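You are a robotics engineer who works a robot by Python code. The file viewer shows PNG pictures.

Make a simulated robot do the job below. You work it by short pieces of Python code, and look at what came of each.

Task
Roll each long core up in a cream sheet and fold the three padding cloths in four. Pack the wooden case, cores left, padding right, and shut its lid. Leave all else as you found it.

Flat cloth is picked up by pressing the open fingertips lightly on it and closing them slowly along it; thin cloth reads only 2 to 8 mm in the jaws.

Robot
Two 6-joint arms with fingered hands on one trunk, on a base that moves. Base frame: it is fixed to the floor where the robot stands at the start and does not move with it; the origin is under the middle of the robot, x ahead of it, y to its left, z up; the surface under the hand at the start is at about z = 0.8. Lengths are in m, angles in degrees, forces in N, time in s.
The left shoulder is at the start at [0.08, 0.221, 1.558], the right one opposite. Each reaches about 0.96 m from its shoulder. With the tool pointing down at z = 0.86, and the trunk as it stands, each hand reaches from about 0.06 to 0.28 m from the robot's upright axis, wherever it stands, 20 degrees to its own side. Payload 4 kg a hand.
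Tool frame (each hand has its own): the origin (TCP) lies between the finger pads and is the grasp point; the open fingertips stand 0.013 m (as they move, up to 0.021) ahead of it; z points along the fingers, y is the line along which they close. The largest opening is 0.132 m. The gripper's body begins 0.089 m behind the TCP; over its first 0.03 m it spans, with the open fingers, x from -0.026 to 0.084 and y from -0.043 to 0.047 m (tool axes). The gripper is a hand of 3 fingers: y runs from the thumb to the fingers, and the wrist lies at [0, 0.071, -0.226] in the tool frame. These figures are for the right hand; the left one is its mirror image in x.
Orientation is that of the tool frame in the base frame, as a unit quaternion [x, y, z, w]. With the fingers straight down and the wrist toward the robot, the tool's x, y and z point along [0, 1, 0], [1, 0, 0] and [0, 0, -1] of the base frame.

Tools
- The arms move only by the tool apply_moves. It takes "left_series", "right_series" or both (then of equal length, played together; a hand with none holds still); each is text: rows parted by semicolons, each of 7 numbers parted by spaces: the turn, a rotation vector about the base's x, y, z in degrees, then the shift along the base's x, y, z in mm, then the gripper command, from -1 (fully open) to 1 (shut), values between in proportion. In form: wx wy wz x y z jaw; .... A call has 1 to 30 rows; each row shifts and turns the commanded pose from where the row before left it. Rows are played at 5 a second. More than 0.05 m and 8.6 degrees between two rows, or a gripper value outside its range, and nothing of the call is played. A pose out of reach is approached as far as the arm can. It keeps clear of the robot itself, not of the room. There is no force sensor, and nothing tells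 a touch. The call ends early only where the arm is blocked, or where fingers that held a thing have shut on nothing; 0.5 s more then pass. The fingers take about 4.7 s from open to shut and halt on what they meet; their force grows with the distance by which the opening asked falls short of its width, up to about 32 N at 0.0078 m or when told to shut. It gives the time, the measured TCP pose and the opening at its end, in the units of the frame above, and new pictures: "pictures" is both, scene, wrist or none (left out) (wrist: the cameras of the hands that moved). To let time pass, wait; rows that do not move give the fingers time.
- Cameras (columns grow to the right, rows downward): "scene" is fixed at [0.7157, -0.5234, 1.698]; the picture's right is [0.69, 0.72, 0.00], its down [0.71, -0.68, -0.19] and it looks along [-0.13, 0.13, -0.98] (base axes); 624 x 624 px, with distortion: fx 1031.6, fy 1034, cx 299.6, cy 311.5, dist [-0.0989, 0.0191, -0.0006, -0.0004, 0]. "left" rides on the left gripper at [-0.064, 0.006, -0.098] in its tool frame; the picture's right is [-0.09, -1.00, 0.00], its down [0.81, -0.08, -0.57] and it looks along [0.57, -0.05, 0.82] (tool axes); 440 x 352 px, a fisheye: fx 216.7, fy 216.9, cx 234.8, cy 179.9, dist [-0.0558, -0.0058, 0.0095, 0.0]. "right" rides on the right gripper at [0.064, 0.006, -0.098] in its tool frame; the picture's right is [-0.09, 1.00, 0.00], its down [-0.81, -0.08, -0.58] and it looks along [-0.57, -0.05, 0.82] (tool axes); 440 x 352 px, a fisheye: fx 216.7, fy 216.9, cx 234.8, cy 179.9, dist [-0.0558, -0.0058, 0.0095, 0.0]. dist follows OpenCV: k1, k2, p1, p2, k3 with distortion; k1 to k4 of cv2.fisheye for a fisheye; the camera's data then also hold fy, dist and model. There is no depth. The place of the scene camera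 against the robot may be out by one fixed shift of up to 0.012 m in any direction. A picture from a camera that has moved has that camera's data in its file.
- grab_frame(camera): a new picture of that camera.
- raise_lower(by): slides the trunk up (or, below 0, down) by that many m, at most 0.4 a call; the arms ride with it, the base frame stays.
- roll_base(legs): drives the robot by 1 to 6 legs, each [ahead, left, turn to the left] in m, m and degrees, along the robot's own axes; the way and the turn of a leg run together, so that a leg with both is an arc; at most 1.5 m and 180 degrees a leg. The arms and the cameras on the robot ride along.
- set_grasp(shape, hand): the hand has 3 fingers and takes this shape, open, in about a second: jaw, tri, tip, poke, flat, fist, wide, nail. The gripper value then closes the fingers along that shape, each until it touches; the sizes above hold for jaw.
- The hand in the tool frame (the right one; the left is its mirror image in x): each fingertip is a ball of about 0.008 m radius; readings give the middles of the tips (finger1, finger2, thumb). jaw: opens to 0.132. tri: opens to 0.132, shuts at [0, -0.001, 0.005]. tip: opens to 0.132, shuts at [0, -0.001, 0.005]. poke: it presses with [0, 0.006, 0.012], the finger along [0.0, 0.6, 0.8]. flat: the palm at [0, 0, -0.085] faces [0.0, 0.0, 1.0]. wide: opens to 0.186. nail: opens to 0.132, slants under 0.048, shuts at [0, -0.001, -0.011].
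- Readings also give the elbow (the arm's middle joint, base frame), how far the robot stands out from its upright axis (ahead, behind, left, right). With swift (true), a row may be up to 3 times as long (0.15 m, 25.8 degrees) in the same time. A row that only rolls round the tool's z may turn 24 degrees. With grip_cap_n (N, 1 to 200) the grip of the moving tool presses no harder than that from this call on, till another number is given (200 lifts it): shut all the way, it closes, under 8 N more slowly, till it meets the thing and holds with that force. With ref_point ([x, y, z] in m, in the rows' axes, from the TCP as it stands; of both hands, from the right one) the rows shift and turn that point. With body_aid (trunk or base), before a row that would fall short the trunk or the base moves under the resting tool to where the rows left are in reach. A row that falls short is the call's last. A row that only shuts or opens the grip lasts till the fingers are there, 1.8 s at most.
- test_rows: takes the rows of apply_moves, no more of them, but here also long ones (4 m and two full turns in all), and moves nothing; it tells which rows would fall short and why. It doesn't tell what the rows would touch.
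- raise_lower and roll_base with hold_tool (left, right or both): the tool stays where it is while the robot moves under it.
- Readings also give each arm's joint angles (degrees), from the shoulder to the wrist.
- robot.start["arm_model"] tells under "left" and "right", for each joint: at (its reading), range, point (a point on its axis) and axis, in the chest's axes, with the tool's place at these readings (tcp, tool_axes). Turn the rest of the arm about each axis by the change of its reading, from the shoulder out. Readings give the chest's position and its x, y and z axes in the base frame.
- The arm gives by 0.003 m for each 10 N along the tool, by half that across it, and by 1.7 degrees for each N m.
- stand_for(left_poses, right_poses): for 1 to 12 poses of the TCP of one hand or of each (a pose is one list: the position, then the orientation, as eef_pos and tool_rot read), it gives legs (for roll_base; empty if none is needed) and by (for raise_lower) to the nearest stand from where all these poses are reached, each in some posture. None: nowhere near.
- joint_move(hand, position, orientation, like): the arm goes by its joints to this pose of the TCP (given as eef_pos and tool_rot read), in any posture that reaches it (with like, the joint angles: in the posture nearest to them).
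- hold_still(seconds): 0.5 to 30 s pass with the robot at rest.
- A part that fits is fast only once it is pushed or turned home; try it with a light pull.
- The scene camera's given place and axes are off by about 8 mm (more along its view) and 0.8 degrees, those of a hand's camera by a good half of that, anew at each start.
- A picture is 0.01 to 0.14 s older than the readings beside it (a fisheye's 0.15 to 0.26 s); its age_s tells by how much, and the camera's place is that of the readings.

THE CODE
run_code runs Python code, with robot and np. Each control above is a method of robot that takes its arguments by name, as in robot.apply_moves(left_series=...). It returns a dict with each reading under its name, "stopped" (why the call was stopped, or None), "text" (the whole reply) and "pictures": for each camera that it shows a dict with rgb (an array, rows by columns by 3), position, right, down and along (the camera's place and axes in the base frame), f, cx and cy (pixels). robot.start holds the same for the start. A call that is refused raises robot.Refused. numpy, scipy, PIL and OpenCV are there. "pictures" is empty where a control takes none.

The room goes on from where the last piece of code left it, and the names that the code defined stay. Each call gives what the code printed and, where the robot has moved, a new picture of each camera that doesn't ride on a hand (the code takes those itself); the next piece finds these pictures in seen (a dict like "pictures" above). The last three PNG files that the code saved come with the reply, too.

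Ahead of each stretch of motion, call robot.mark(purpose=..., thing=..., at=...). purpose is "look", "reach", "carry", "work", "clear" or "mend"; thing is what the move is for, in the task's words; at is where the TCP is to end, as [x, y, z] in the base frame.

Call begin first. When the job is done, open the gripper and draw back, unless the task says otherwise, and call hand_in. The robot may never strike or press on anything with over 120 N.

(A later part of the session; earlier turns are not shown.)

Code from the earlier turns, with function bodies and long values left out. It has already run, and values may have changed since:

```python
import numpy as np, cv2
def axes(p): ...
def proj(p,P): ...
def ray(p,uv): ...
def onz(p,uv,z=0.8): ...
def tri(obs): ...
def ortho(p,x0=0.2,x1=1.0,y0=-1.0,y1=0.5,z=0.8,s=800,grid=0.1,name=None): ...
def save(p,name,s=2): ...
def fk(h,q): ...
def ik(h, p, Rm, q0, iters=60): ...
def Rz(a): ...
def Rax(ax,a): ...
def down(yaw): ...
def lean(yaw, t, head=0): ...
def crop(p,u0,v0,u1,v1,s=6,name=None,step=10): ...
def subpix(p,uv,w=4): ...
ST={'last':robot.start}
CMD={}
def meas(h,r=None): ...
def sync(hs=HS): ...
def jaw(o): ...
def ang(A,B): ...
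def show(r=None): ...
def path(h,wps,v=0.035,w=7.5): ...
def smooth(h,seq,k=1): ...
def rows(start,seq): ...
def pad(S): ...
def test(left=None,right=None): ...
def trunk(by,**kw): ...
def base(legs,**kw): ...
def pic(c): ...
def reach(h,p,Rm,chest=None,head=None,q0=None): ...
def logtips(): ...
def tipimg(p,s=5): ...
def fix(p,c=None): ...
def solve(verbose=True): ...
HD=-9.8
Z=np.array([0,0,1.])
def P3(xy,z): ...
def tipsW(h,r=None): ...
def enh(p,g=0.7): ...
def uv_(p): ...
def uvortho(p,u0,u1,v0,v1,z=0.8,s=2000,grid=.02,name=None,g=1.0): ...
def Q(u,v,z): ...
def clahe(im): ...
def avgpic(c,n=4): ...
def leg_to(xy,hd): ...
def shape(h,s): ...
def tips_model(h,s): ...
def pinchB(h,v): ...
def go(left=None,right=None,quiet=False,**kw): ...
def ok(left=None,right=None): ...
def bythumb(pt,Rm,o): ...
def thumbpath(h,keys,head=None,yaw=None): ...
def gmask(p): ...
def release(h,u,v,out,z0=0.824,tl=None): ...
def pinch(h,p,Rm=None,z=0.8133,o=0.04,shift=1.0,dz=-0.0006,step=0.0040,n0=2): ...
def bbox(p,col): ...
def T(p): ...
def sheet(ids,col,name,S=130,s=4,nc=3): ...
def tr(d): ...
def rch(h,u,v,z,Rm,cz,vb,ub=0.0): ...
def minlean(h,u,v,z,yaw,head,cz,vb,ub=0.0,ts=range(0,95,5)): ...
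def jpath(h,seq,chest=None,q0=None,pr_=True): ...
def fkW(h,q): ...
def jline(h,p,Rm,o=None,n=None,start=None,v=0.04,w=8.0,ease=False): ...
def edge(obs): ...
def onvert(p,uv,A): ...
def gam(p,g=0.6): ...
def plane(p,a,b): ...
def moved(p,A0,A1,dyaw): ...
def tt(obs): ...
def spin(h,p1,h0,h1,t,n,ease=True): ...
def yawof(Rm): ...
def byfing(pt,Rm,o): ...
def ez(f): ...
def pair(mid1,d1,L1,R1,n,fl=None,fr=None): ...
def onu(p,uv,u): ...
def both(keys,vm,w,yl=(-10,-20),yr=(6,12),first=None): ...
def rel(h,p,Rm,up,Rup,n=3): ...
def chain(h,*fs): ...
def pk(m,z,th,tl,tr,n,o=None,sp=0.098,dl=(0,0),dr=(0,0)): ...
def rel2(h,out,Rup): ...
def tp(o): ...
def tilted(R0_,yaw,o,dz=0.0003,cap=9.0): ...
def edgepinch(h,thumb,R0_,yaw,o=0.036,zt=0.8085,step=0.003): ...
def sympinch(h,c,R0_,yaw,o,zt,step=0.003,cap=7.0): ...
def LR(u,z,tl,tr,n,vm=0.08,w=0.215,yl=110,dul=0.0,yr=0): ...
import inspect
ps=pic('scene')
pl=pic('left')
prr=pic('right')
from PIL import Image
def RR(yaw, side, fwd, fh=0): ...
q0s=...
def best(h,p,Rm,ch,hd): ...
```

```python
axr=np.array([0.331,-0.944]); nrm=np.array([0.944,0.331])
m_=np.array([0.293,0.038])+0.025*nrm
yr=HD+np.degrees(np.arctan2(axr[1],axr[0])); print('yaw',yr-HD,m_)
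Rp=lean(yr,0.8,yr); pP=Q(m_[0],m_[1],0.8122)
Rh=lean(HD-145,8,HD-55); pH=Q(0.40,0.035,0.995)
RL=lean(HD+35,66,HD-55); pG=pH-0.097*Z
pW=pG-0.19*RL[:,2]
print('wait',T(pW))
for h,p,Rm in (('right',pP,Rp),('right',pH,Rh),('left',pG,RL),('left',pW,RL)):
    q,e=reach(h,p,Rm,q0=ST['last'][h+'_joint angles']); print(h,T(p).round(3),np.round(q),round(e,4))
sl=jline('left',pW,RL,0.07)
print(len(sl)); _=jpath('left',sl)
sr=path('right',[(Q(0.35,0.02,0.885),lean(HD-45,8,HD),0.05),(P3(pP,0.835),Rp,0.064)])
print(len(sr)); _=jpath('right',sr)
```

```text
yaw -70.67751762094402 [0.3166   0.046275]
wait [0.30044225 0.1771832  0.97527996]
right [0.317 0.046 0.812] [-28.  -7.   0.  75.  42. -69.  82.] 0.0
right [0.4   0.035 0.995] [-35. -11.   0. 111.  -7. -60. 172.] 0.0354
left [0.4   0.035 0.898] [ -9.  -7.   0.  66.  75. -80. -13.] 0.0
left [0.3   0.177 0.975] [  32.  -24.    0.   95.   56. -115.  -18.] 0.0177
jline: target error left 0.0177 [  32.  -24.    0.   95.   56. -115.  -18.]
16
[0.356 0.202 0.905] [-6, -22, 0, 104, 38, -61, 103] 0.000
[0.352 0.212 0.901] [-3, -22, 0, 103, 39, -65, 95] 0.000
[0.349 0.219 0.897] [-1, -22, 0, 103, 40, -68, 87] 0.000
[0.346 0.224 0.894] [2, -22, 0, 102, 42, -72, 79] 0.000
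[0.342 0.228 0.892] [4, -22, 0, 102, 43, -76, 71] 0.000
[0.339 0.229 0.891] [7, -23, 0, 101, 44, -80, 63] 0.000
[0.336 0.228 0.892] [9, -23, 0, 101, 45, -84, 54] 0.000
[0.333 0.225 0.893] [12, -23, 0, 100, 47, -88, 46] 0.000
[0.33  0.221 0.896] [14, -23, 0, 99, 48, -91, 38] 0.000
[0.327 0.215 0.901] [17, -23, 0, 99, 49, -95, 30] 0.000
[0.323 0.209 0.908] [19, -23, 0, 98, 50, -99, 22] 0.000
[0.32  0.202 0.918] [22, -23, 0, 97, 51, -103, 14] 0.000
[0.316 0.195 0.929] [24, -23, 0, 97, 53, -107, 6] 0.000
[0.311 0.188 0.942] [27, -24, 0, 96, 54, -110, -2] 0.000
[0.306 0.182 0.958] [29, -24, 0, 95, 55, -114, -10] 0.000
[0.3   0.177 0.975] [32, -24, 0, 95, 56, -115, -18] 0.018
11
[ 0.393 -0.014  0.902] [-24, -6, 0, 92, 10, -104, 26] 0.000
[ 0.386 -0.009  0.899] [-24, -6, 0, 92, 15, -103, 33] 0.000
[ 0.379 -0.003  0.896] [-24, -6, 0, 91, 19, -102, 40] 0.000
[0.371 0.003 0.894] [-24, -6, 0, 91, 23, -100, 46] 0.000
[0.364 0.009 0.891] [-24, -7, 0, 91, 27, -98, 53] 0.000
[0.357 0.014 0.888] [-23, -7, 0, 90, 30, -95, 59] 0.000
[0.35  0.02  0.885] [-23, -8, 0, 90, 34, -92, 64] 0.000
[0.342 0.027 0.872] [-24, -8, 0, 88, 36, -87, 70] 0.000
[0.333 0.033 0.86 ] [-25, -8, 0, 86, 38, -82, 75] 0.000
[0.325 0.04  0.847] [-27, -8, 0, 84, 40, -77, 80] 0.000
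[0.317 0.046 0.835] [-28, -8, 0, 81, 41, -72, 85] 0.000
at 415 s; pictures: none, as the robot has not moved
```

```python
qr0=[-28,-7,0,75,42,-69,140]; ql0=[-9,-7,0,66,75,-80,-13]
for v_ in (0.0,-0.03,-0.06):
  for yw in (-135,-140,-145):
    Rh=lean(HD+yw,8,HD+yw+90); pH=Q(0.40,v_,0.995); RL=lean(HD+yw+180,66,HD+yw+90)
    a=reach('right',pH,Rh,q0=qr0); b=reach('left',pH-0.097*Z,RL,q0=ql0); c=reach('left',pH-0.097*Z-0.15*RL[:,2],RL,q0=ql0)
    print(v_,yw,*['%s %.3f |'%(np.round(x[0]).astype(int).tolist(),x[1]) for x in (a,b,c)])
print()
for v_ in (0.02,0.0,-0.02):
  for th in (109,115,120):
    o=[]
    for u_,z_,tl,tr_ in ((0.43,0.935,28,30),(0.31,0.833,24,24)):
        L,R_=pk((u_,v_-(u_-0.31)*-np.tan(np.radians(th-90))),z_,th,tl,tr_,1)
        a=reach('left',L[0],L[1],q0=[-9,-7,0,80,30,-100,10]); b=reach('right',R_[0],R_[1],q0=[-25,-7,0,90,10,-60,150])
        o+=['%s %.3f |'%(np.round(x[0]).astype(int).tolist(),x[1]) for x in (a,b)]
    print(v_,th,*o)
```

```text
0.0 -135 [-27, -15, 0, 114, 7, -59, 157] 0.000 | [-21, -10, 0, 69, 85, -61, -10] 0.000 | [3, -31, 0, 95, 73, -83, -8] 0.000 |
0.0 -140 [-28, -14, 0, 114, 2, -59, 165] 0.000 | [-18, -8, 0, 67, 81, -68, -10] 0.000 | [8, -27, 0, 94, 69, -92, -10] 0.000 |
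0.0 -145 [-29, -14, 0, 113, -3, -59, 172] 0.000 | [-16, -6, 0, 65, 78, -74, -11] 0.000 | [11, -23, 0, 91, 66, -100, -11] 0.000 |
-0.03 -135 [-21, -17, 0, 115, 11, -60, 151] 0.000 | [-27, -8, 0, 67, 88, -55, -9] 0.000 | [-9, -31, 0, 95, 78, -72, -5] 0.000 |
-0.03 -140 [-23, -16, 0, 115, 6, -59, 158] 0.000 | [-24, -6, 0, 66, 84, -62, -10] 0.000 | [-2, -27, 0, 94, 73, -83, -6] 0.000 |
-0.03 -145 [-24, -16, 0, 115, 2, -58, 166] 0.000 | [-22, -4, 0, 63, 81, -69, -11] 0.000 | [2, -24, 0, 91, 70, -92, -8] 0.000 |
-0.06 -135 [-15, -18, 0, 116, 15, -61, 144] 0.000 | [-33, -6, 0, 65, 91, -51, -9] 0.000 | [-21, -30, 0, 95, 82, -61, -3] 0.000 |
-0.06 -140 [-17, -18, 0, 116, 11, -59, 151] 0.000 | [-30, -4, 0, 63, 87, -58, -9] 0.000 | [-13, -27, 0, 93, 77, -74, -4] 0.000 |
-0.06 -145 [-18, -18, 0, 116, 6, -58, 159] 0.000 | [-27, -2, 0, 61, 83, -64, -10] 0.000 | [-7, -23, 0, 91, 73, -84, -5] 0.000 |

0.02 109 [-8, 0, 0, 85, 41, -111, 23] 0.000 | [-7, -5, 0, 89, 40, -53, 164] 0.000 | [-23, -10, 0, 79, 41, -90, 25] 0.000 | [-6, -19, 0, 86, 47, -39, 145] 0.000 |
0.02 115 [-6, -3, 0, 89, 42, -108, 27] 0.000 | [-9, -1, 0, 86, 42, -56, 160] 0.000 | [-24, -12, 0, 81, 44, -85, 30] 0.000 | [-5, -16, 0, 84, 48, -44, 140] 0.000 |
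0.02 120 [-4, -5, 0, 91, 43, -106, 29] 0.000 | [-11, 1, 0, 83, 43, -57, 157] 0.000 | [-25, -14, 0, 82, 46, -81, 34] 0.000 | [-5, -14, 0, 82, 49, -48, 136] 0.000 |
0.0 109 [-11, 1, 0, 85, 42, -109, 26] 0.000 | [-4, -5, 0, 90, 41, -55, 161] 0.000 | [-27, -9, 0, 77, 43, -88, 28] 0.000 | [0, -19, 0, 86, 48, -43, 140] 0.000 |
0.0 115 [-9, -3, 0, 88, 43, -106, 29] 0.000 | [-6, -2, 0, 87, 43, -58, 157] 0.000 | [-28, -11, 0, 79, 45, -83, 33] 0.000 | [0, -16, 0, 84, 49, -47, 135] 0.000 |
0.0 120 [-8, -5, 0, 91, 44, -104, 32] 0.000 | [-8, 1, 0, 84, 44, -60, 154] 0.000 | [-29, -13, 0, 81, 47, -78, 37] 0.000 | [0, -14, 0, 82, 50, -51, 132] 0.000 |
-0.02 109 [-14, 1, 0, 84, 43, -107, 28] 0.000 | [0, -5, 0, 90, 43, -57, 158] 0.000 | [-30, -7, 0, 76, 44, -86, 30] 0.000 | [5, -19, 0, 86, 50, -46, 136] 0.000 |
-0.02 115 [-12, -2, 0, 88, 44, -104, 31] 0.000 | [-3, -2, 0, 87, 44, -60, 154] 0.000 | [-31, -9, 0, 78, 46, -81, 35] 0.000 | [5, -16, 0, 84, 50, -51, 132] 0.000 |
-0.02 120 [-11, -5, 0, 90, 45, -102, 34] 0.000 | [-5, 1, 0, 84, 45, -62, 152] 0.000 | [-33, -11, 0, 80, 47, -76, 39] 0.000 | [5, -14, 0, 82, 50, -54, 128] 0.000 |
at 415 s; pictures: none, as the robot has not moved
```

```python
Rh=lean(HD-140,8,HD-50); pH=Q(0.40,0.0,0.995); RL=lean(HD+40,66,HD-50)
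RW=lean(HD+45,45,HD-50); pW=Q(0.325,0.215,0.92)
print(reach('left',pW,RW,q0=ql0))
sl=jline('left',pW,RW,0.07)
_=jpath('left',sl)
sr=path('right',[(Q(0.35,0.02,0.885),lean(HD-45,8,HD),0.05),(P3(pP,0.835),Rp,0.064)])
if ok(sl,sr):
    robot.mark(purpose='reach',thing='red padding cloth',at=P3(pP,0.8122).tolist())
    r=go(sl,sr)
    pl=pic('left'); prr=pic('right')
    Image.fromarray(np.hstack([pl['rgb'],prr['rgb']])).resize((1760,704)).save('b.png')
    _=uvortho(prr,0.2,0.5,-0.15,0.25,z=0.804,s=2200,name='c.png')
    _=uvortho(pl,0.2,0.5,-0.15,0.25,z=0.804,s=2200,name='d.png')
```

```text
(array([  26.94484969,  -20.24033338,    0.        ,   93.76065125,
         48.80972147, -109.20508084,    2.38576732]), np.float64(3.5274456537721394e-06))
[0.358 0.204 0.904] [-6, -21, 0, 104, 37, -61, 103] 0.000
[0.355 0.216 0.899] [-3, -21, 0, 103, 38, -65, 95] 0.000
[0.353 0.225 0.894] [0, -21, 0, 102, 39, -69, 86] 0.000
[0.351 0.233 0.891] [2, -21, 0, 101, 40, -73, 78] 0.000
[0.349 0.237 0.888] [5, -21, 0, 100, 41, -77, 70] 0.000
[0.347 0.24  0.886] [8, -21, 0, 100, 42, -81, 61] 0.000
[0.345 0.241 0.885] [11, -21, 0, 99, 43, -85, 53] 0.000
[0.342 0.239 0.886] [13, -21, 0, 98, 44, -89, 44] 0.000
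[0.339 0.236 0.889] [16, -21, 0, 97, 45, -93, 36] 0.000
[0.336 0.232 0.893] [19, -21, 0, 96, 46, -97, 28] 0.000
[0.333 0.227 0.9  ] [21, -20, 0, 95, 47, -101, 19] 0.000
[0.329 0.221 0.909] [24, -20, 0, 95, 48, -105, 11] 0.000
[0.325 0.215 0.92 ] [27, -20, 0, 94, 49, -109, 2] 0.000
13 rows: every row is in reach
left fingertips at the last pose, as now bent (base frame): [[0.382, 0.16, 0.924], [0.372, 0.174, 0.907], [0.338, 0.141, 0.919]]
right fingertips at the last pose, as now bent (base frame): [[0.335, -0.028, 0.831], [0.311, -0.032, 0.831], [0.315, 0.016, 0.832]]
t 418.0 stopped None base [0.0084, 0.061, -9.9] chest z 1.5731
left [0.3572 0.1571 0.9205] err mm [0.3 0.6 0.5] ang 0.3 open 0.0689 q [28, -21, 0, 94, 48, -110, 2]
right [ 0.319  -0.0073  0.8358] err mm [-0.9  1.   0.8] ang 0.4 open 0.0638 q [-29, -9, 0, 82, 41, -71, 86]
at 418 s; pictures: scene, b.png, c.png, d.png
```

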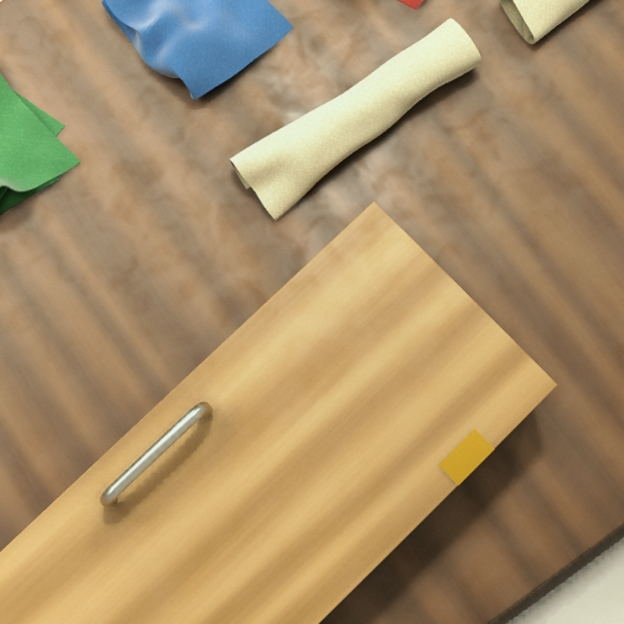

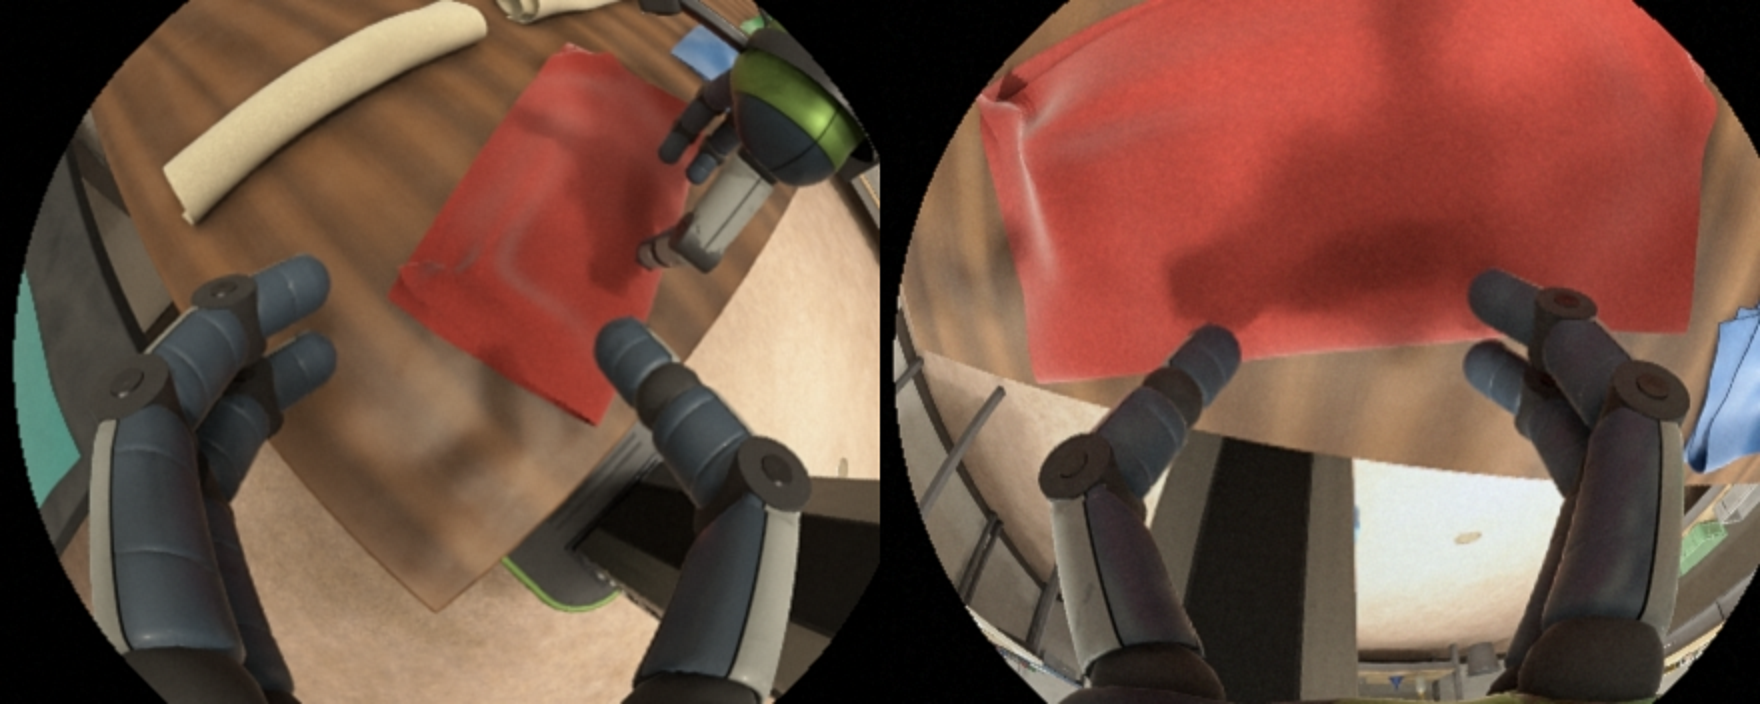

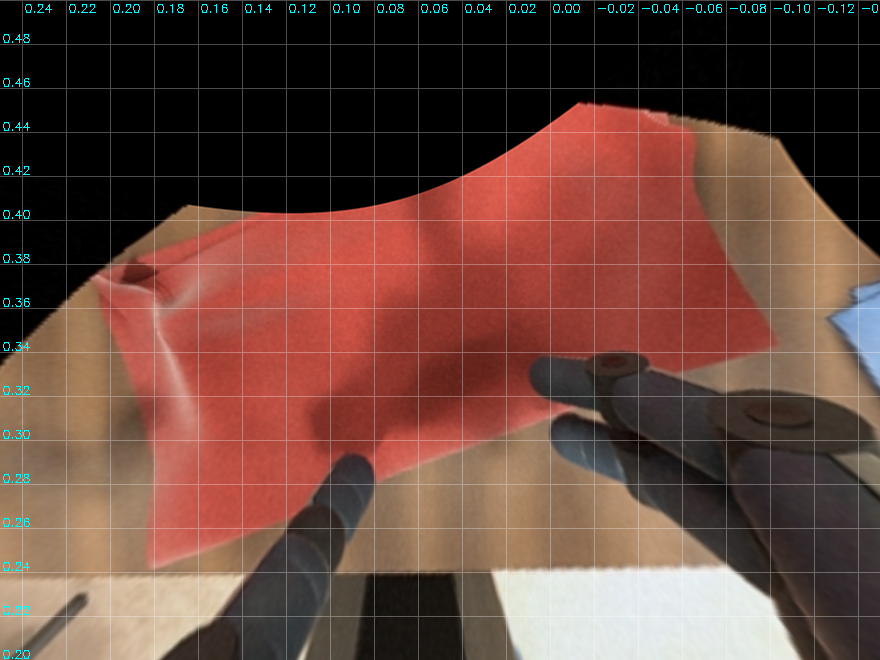

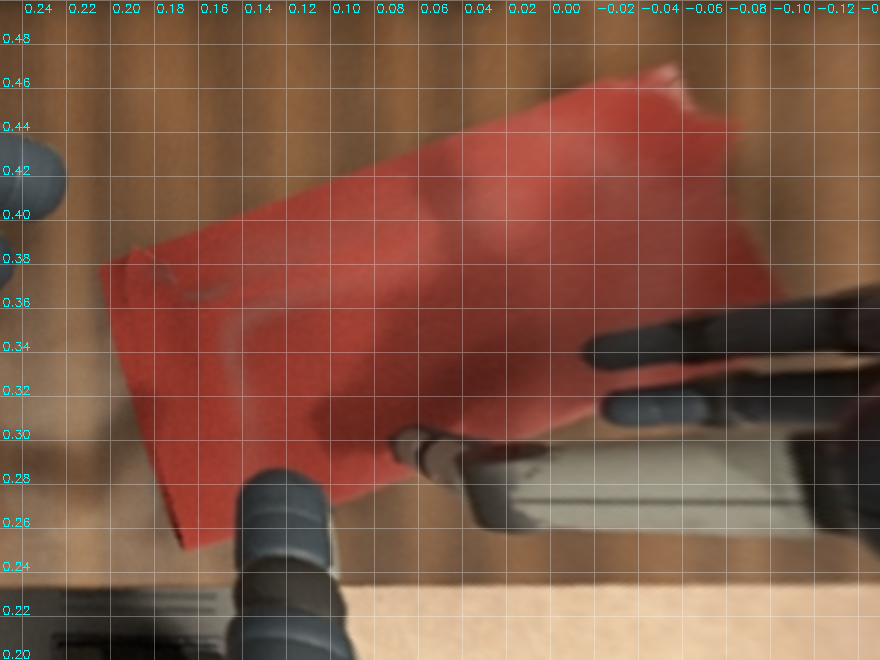

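```python
pP2=Q(0.316,0.0475,0.8122)
sr=chain('right',lambda:pinch('right',pP2,Rp,z=0.8122,o=0.064,shift=0.7,step=0.004))
robot.mark(purpose='reach',thing='red padding cloth',at=sr[-1][0].tolist())
r=go(right=sr,grip_cap_n=18)
pl=pic('left'); prr=pic('right')
Image.fromarray(np.hstack([pl['rgb'],prr['rgb']])).resize((1760,704)).save('b.png')
```

```text
t 422.7 stopped None base [0.0084, 0.061, -9.9] chest z 1.5731
left [0.3571 0.1571 0.9204] err mm [0.2 0.6 0.4] ang 0.5 open 0.069 q [28, -21, 0, 94, 48, -110, 2]
right [ 0.3219 -0.0263  0.8142] err mm [-1.2  2.1  2.6] ang 0.4 open 0.0119 q [-25, -8, 0, 77, 42, -71, 80]
at 423 s; pictures: scene, b.png
```

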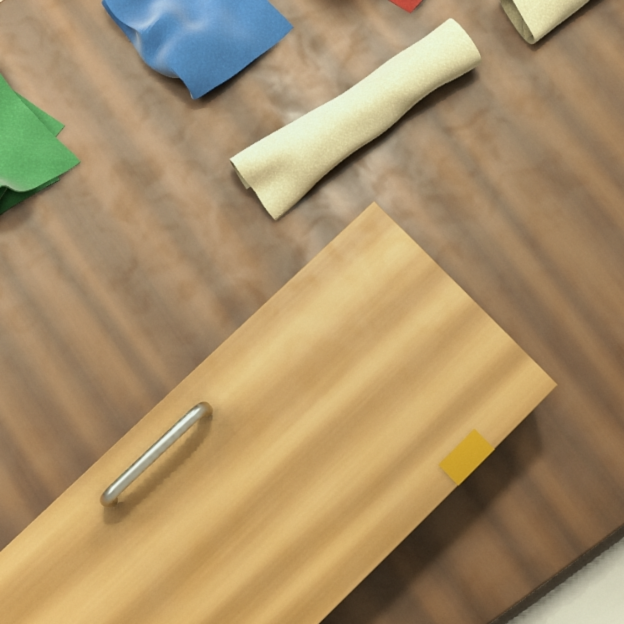

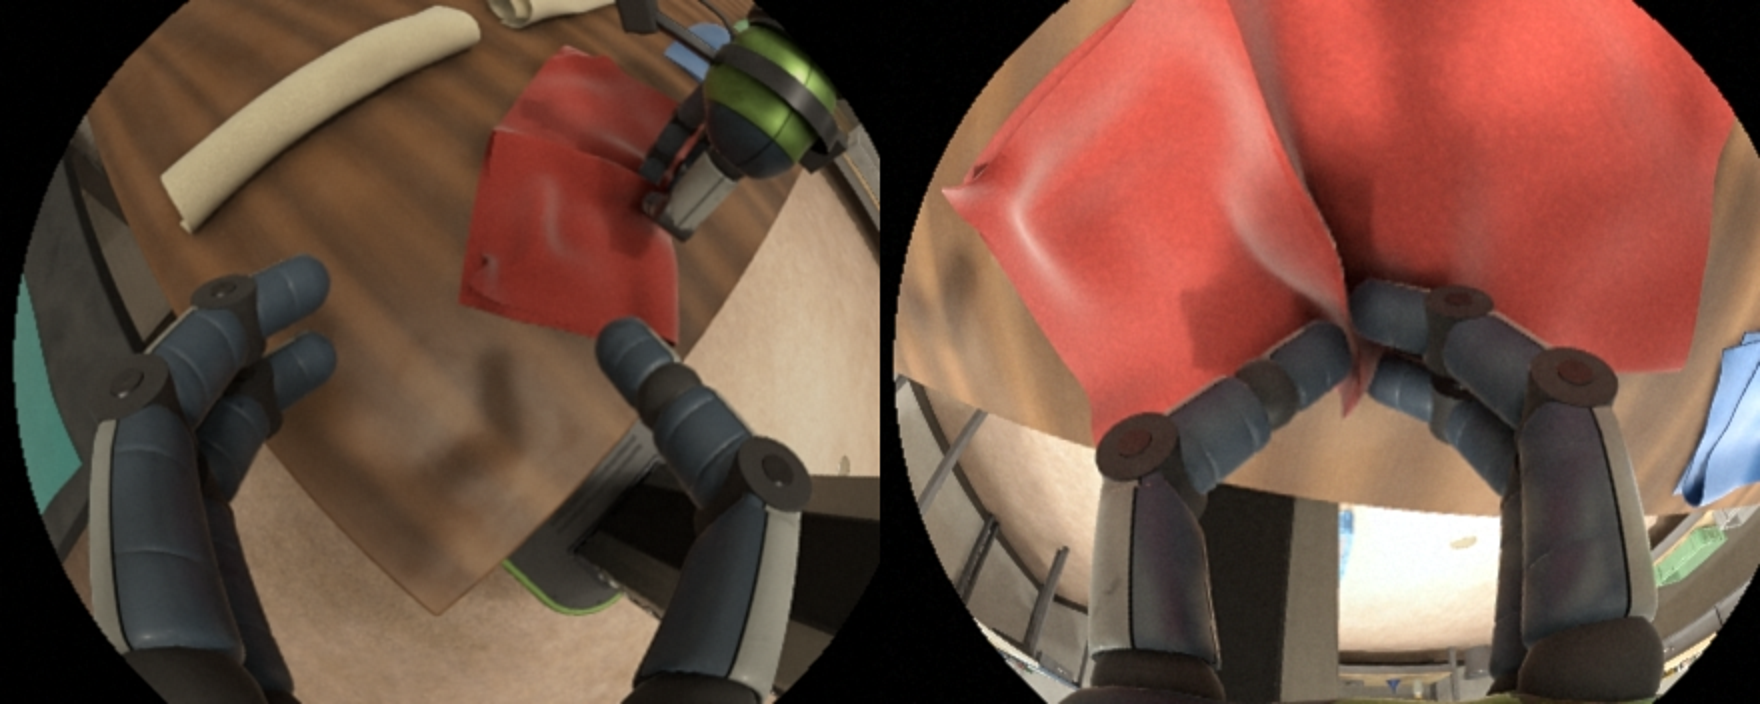

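```python
_=uvortho(prr,0.2,0.5,-0.15,0.25,z=0.804,s=2200,name='c.png')
p0=CMD['right'][0]; print(T(p0))
sr=path('right',[(p0+0.012*Z,None,None,2),(Q(0.322,0.03,0.868),None,None,3)])
robot.mark(purpose='work',thing='red padding cloth',at=sr[-1][0].tolist())
r=go(right=sr)
pl=pic('left'); prr=pic('right')
Image.fromarray(np.hstack([pl['rgb'],prr['rgb']])).resize((1760,704)).save('b.png')
_=crop(pl,200,10,380,190,s=5,name='d.png')
```

```text
[0.3231802  0.02702234 0.8116    ]
t 424.3 stopped None base [0.0084, 0.061, -9.9] chest z 1.5731
left [0.3572 0.1571 0.9204] err mm [0.3 0.6 0.4] ang 0.5 open 0.069 q [28, -21, 0, 94, 48, -110, 2]
right [ 0.3212 -0.0232  0.8703] err mm [-1.2  2.   2.3] ang 0.3 open 0.0094 q [-26, -11, 0, 90, 40, -78, 88]
at 426 s; pictures: scene, c.png, b.png, d.png
```

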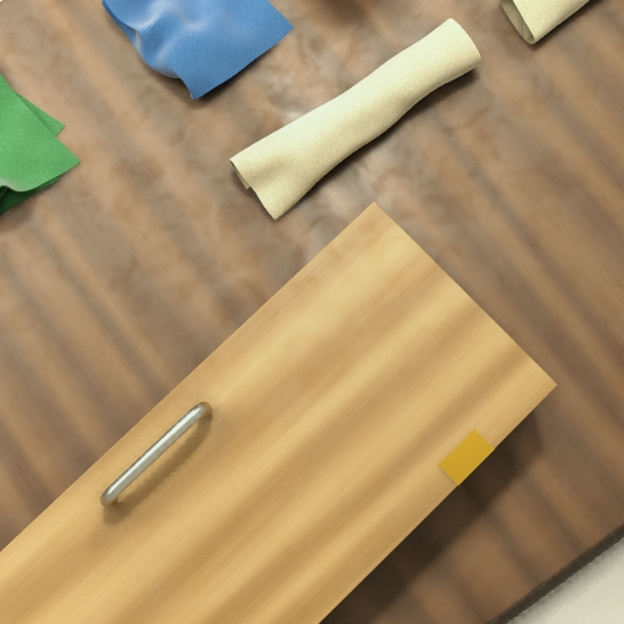

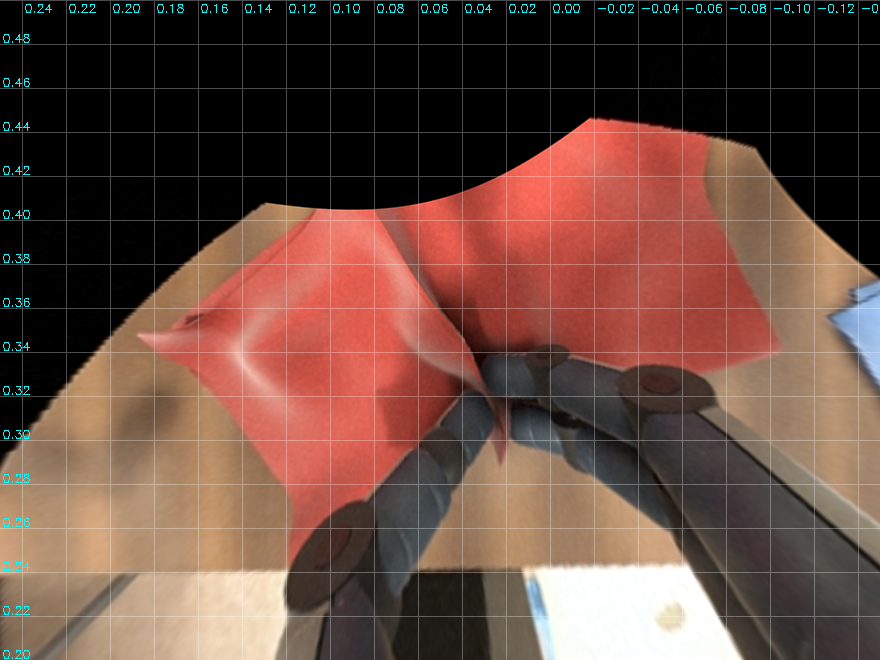

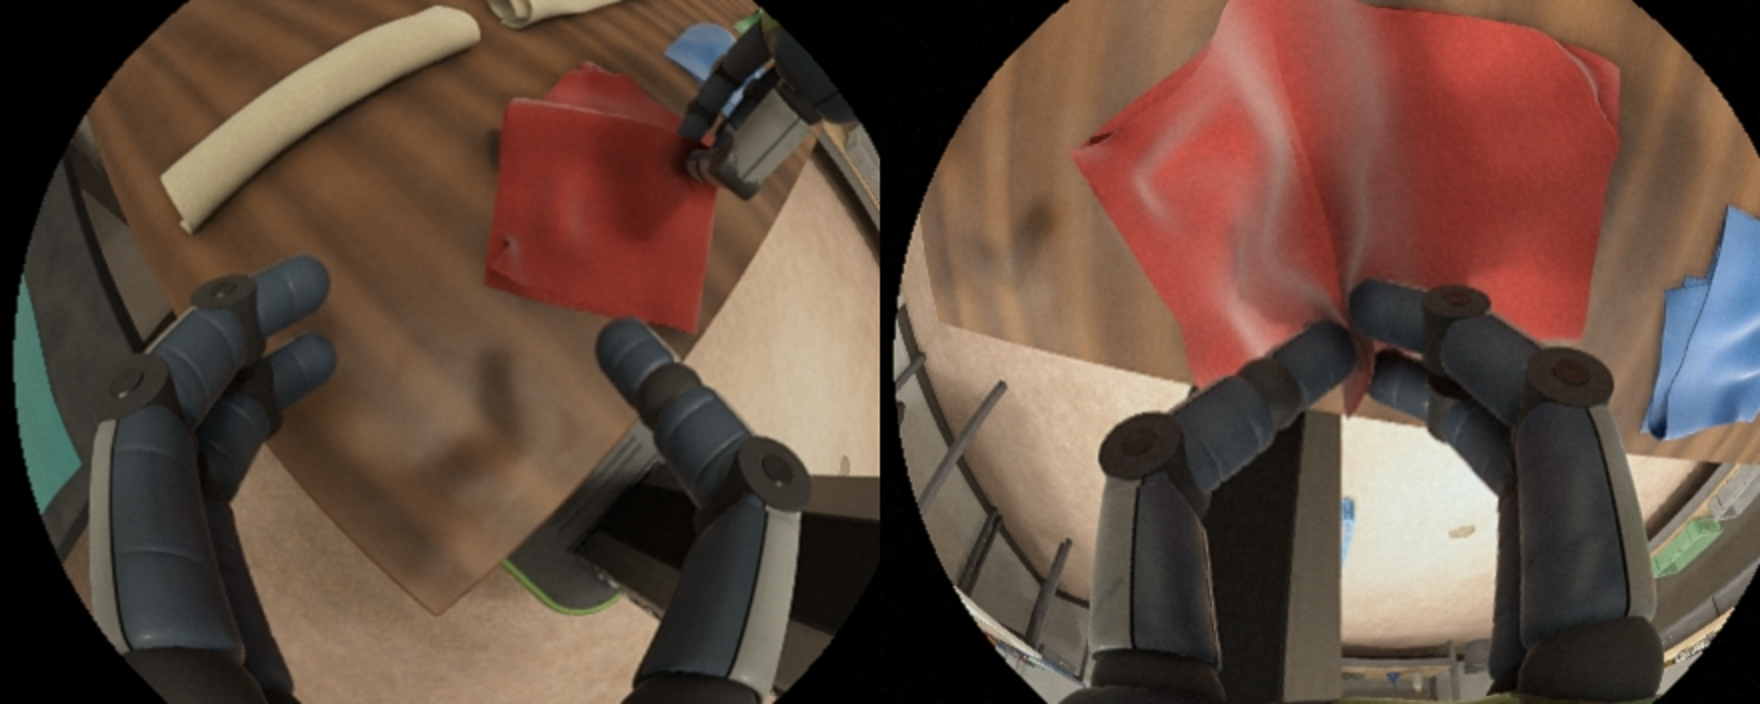

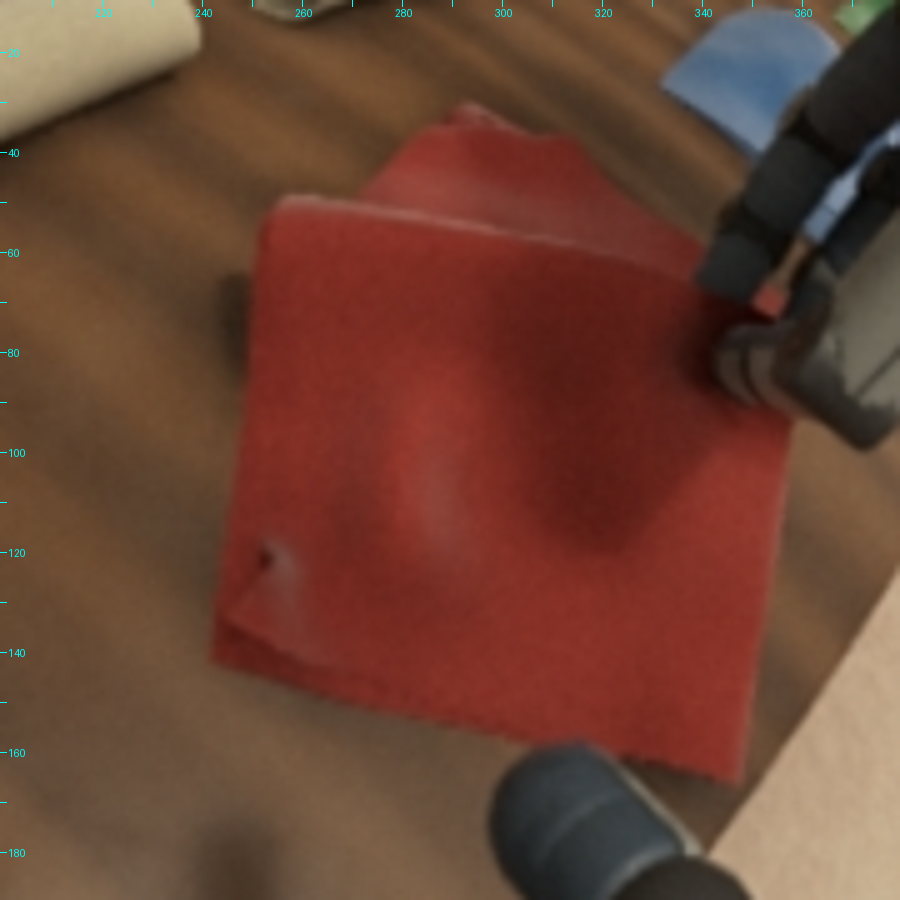

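```python
_=crop(prr,120,0,280,180,s=5,name='c.png')
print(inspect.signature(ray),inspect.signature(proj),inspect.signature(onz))
def rr(p,uv):
    o=ray(p,uv); return o
print(rr(prr,(200,50)))
```

```text
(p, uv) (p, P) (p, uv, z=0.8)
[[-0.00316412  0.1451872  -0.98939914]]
at 426 s; pictures: c.png
```

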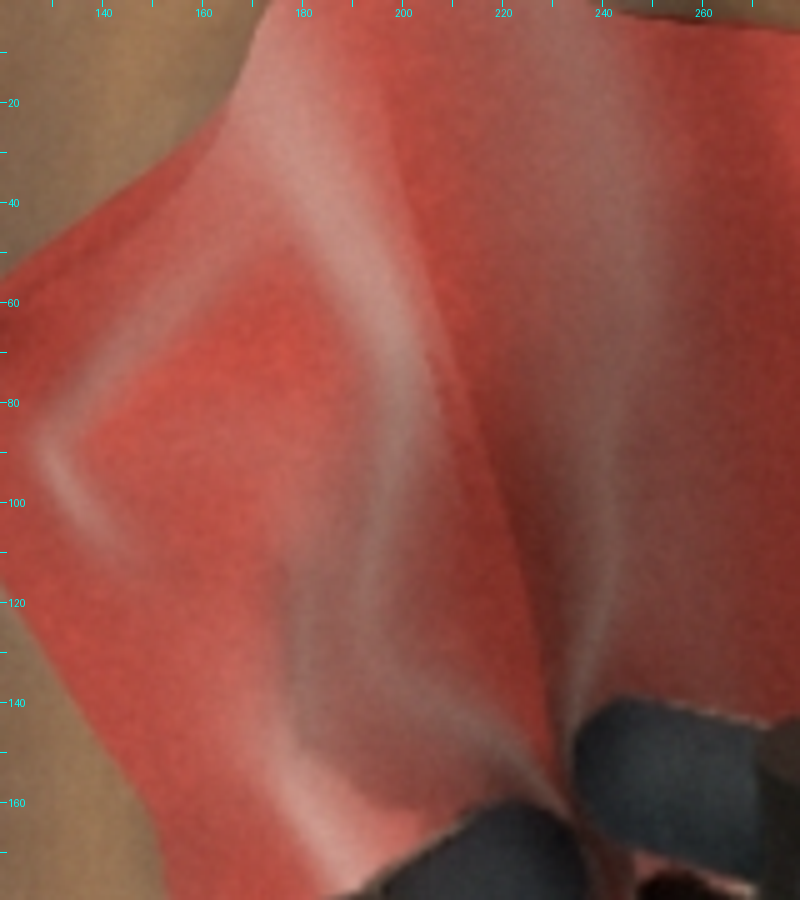

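```python
def plane(p,uvs):
    D=np.vstack([ray(p,uv) for uv in uvs]); n=np.linalg.svd(D)[2][-1]; return np.asarray(fix(p)['position']),n
c2,n2=plane(prr,[(231,150),(226,115),(215,82),(203,48),(195,12)])
c1=np.asarray(fix(pl)['position'])
for uv in [(340,65),(320,60),(300,56),(280,52.5),(260,49),(255,49.5),(252,55)]:
    dd=ray(pl,uv)[0]; t_=(c2-c1)@n2/(dd@n2); print(uv,T(c1+t_*dd).round(4))
print('corners L',[T(np.ravel(onz(pl,uv,0.806))).round(3) for uv in [(242,141.5),(347.5,166),(294,30),(314,37)]])
print('corners R',[T(np.ravel(onz(prr,uv,0.806))).round(3) for uv in [(96,76),(369,33),(352,170)]])
print(T(tipsW('right')[0]) if False else T(np.array(ST['last']['right_eef_pos'])))
```

```text
(340, 65) [0.3405 0.0377 0.8807]
(320, 60) [0.3593 0.0484 0.8728]
(300, 56) [0.3777 0.059  0.8649]
(280, 52.5) [0.3964 0.0695 0.8575]
(260, 49) [0.4158 0.0804 0.8513]
(255, 49.5) [0.4202 0.0831 0.8478]
(252, 55) [0.4209 0.0848 0.8378]
corners L [array([0.353, 0.159, 0.806]), array([0.241, 0.069, 0.806]), array([ 0.452, -0.059,  0.806]), array([ 0.422, -0.083,  0.806])]
corners R [array([0.349, 0.16 , 0.806]), array([ 0.443, -0.053,  0.806]), array([ 0.312, -0.093,  0.806])]
[0.32046188 0.03180983 0.8703    ]
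at 426 s; pictures: none, as the robot has not moved
```

```python
Rr1=lean(HD-75,22,HD+15); pr1=Q(0.330,0.008,0.882)
Rl1=lean(HD+108,3,HD+198); pl1=Q(0.418,0.04,0.925)
print(reach('right',pr1,Rr1,q0=ST['last']['right_joint angles']),reach('left',pl1,Rl1,q0=[-20,0,0,90,30,-60,110]))
mid=(Q(0.41,0.17,0.925),lean(HD+90,12,HD-50),0.065)
sl=chain('left',lambda:jline('left',mid[0],mid[1],mid[2]),lambda:jline('left',pl1,Rl1,0.06))
sl=smooth('left',sl,1)
_=jpath('left',sl)
sr=path('right',[(pr1,Rr1,None,7)])
print(len(sl),ok(sl,sr))
```

```text
(array([-21.04277229, -23.32216997,   0.        ,  98.53849896,
        45.7311899 , -58.80429551,  68.98380781]), np.float64(9.951395918059529e-06)) (array([-27.478064  ,  -0.32218568,   0.        ,  88.41278894,
        32.44468631, -63.05007561, 128.34573045]), np.float64(1.8007072067794508e-06))
[0.338 0.219 0.913] [23, -19, 0, 94, 49, -106, 13] 0.000
[0.352 0.222 0.908] [20, -18, 0, 95, 49, -102, 23] 0.000
[0.364 0.222 0.906] [16, -17, 0, 95, 49, -98, 33] 0.000
[0.375 0.219 0.906] [12, -15, 0, 95, 49, -95, 43] 0.000
[0.386 0.212 0.908] [9, -14, 0, 95, 49, -91, 53] 0.000
[0.395 0.201 0.912] [5, -13, 0, 96, 49, -87, 63] 0.000
[0.403 0.187 0.918] [2, -12, 0, 96, 50, -84, 73] 0.000
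[0.409 0.17  0.922] [-2, -11, 0, 96, 50, -80, 82] 0.000
[0.414 0.151 0.922] [-7, -9, 0, 95, 46, -77, 92] 0.000
[0.417 0.129 0.92 ] [-12, -6, 0, 93, 43, -73, 101] 0.000
[0.419 0.103 0.92 ] [-17, -4, 0, 92, 39, -70, 110] 0.000
[0.419 0.073 0.922] [-22, -2, 0, 90, 36, -66, 119] 0.000
[0.418 0.04  0.925] [-27, 0, 0, 88, 32, -63, 128] 0.000
13 rows: every row is in reach
left fingertips at the last pose, as now bent (base frame): [[0.424, 0.012, 0.92], [0.4, 0.009, 0.921], [0.424, -0.075, 0.921]]
right fingertips at the last pose, as now bent (base frame): [[0.338, -0.052, 0.886], [0.316, -0.056, 0.876], [0.325, -0.039, 0.883]]
13 True
at 427 s; pictures: scene
```

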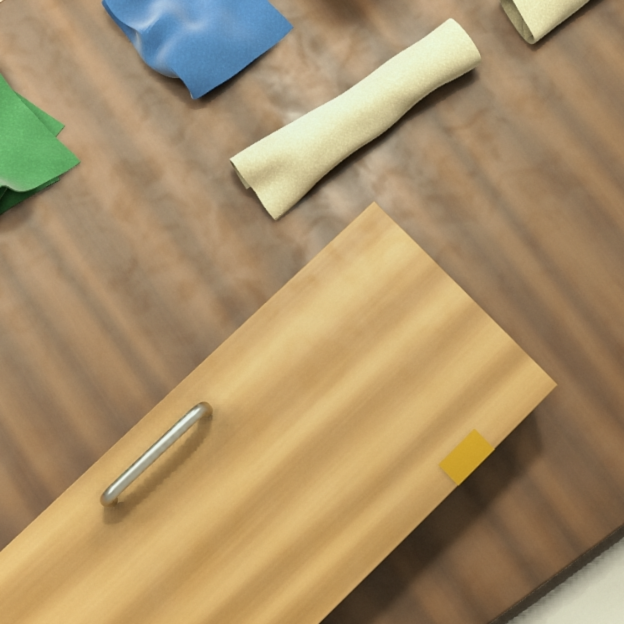

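```python
robot.mark(purpose='reach',thing='red padding cloth',at=pl1.tolist())
r=go(sl,sr)
pl=pic('left'); prr=pic('right')
Image.fromarray(np.hstack([pl['rgb'],prr['rgb']])).resize((1760,704)).save('b.png')
```

```text
t 430.6 stopped None base [0.0084, 0.061, -9.9] chest z 1.5731
left [ 0.4186 -0.0302  0.9254] err mm [-0.1  1.5  0.4] ang 0.2 open 0.0602 q [-27, -2, 0, 90, 32, -63, 128]
right [ 0.3251 -0.0463  0.8839] err mm [-1.4  2.   1.9] ang 0.3 open 0.0094 q [-23, -24, 0, 100, 46, -57, 70]
at 431 s; pictures: scene, b.png
```

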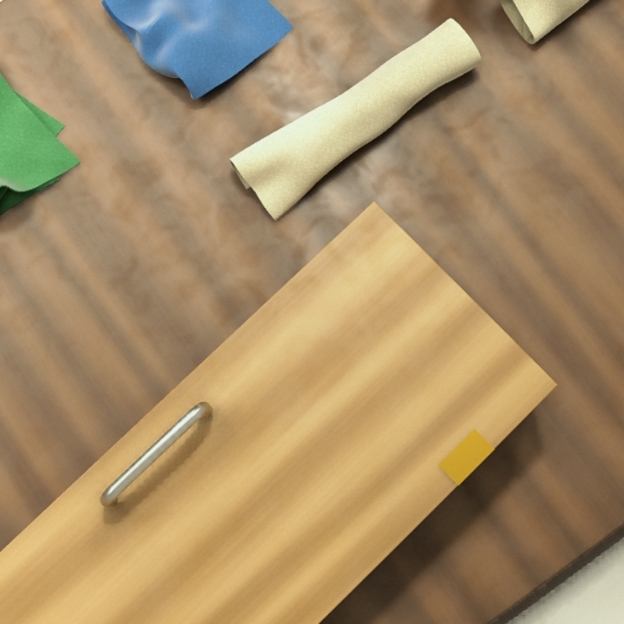

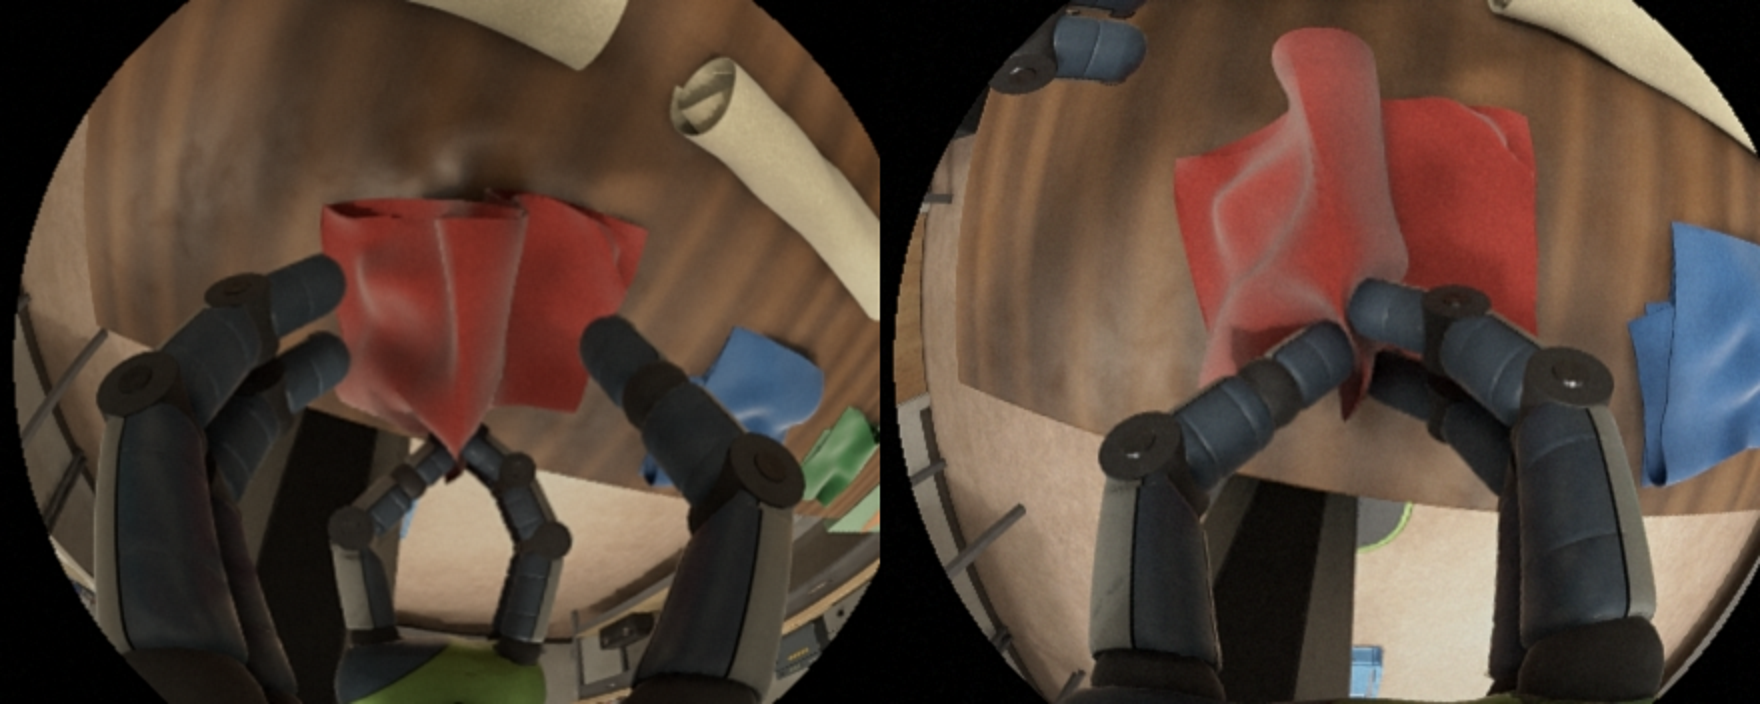

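```python
_=crop(gam(pl,0.7),150,80,330,230,s=6,name='c.png')
_=crop(gam(prr,0.7),130,0,340,200,s=5,name='d.png')
```

```text
at 431 s; pictures: c.png, d.png
```

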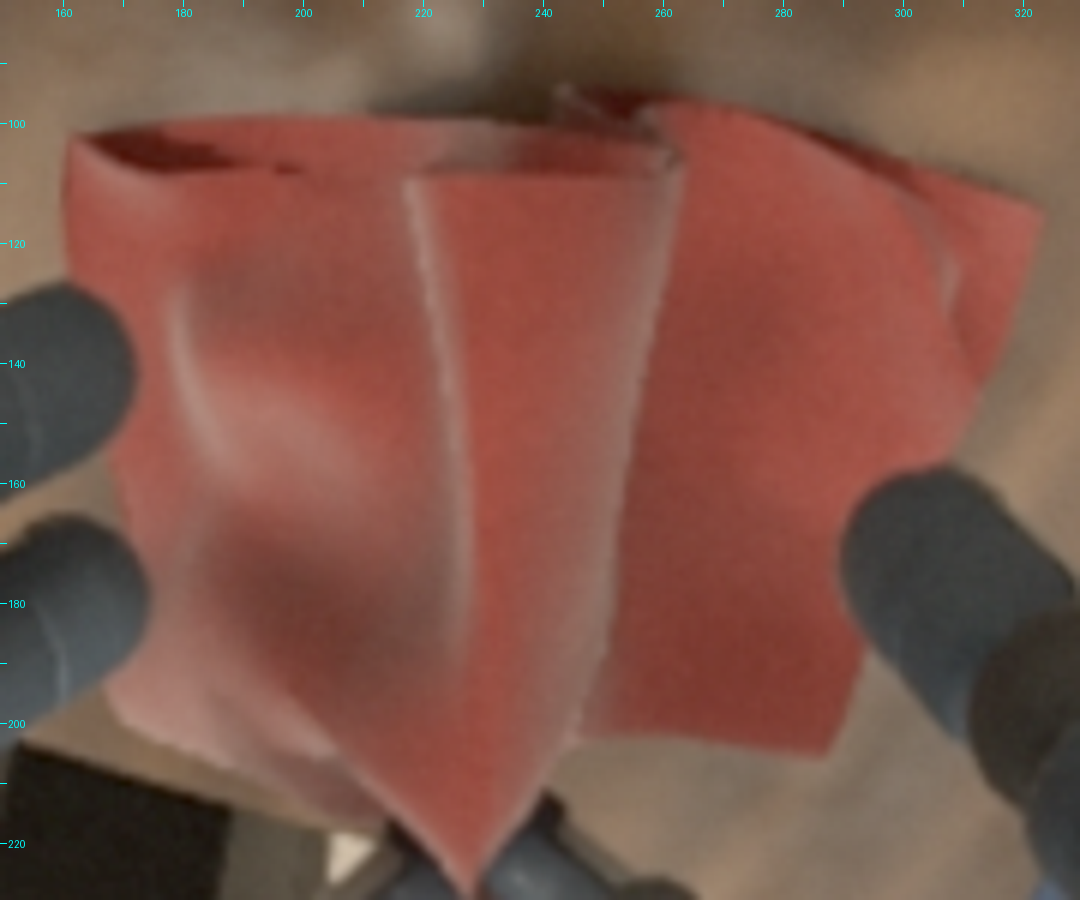

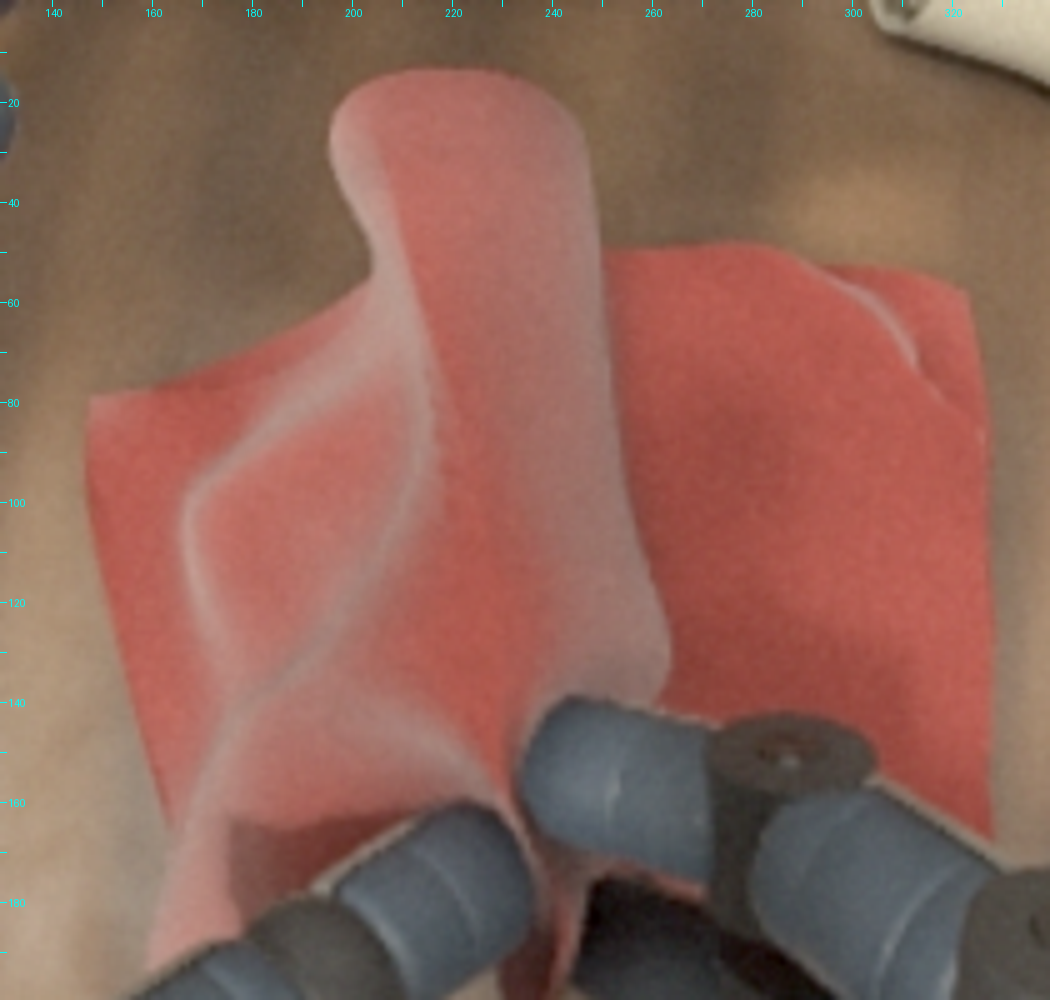

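```python
def tri2(pa,ua,pb,ub):
    ca,cb=np.asarray(fix(pa)['position']),np.asarray(fix(pb)['position']); da,db=ray(pa,ua)[0],ray(pb,ub)[0]
    t=np.linalg.lstsq(np.array([da,-db]).T,cb-ca,rcond=None)[0]; A_,B_=ca+t[0]*da,cb+t[1]*db
    return (A_+B_)/2,np.linalg.norm(A_-B_)
for nm,a,b in [('apexL',(217,109),(203,17)),('apex',(238,109),(220,13.5)),('apexR',(260,108),(243,22)),('apexRin',(260,104),(243,22)),('cornerL',(161.5,102),(147.5,78.5)),('cornerR',(323,114),(323,58))]:
    P_,e=tri2(pl,a,prr,b); print(nm,T(P_).round(4),round(e,4))
print('near R corner',T(np.ravel(onz(pl,(287,206),0.808))).round(3))
print(T(fix(pl)['position']),T(fix(prr)['position']))
```

```text
apexL [0.4261 0.0539 0.8656] 0.008
apex [0.431  0.0416 0.8649] 0.0047
apexR [0.434  0.0253 0.8508] 0.0022
apexRin [0.4361 0.0257 0.847 ] 0.0025
cornerL [0.3903 0.1113 0.8039] 0.0018
cornerR [ 0.4455 -0.0558  0.7936] 0.0012
near R corner [ 0.314 -0.082  0.808]
[0.47735613 0.06531083 1.01276126] [0.35142292 0.00983268 0.99570805]
at 431 s; pictures: none, as the robot has not moved
```

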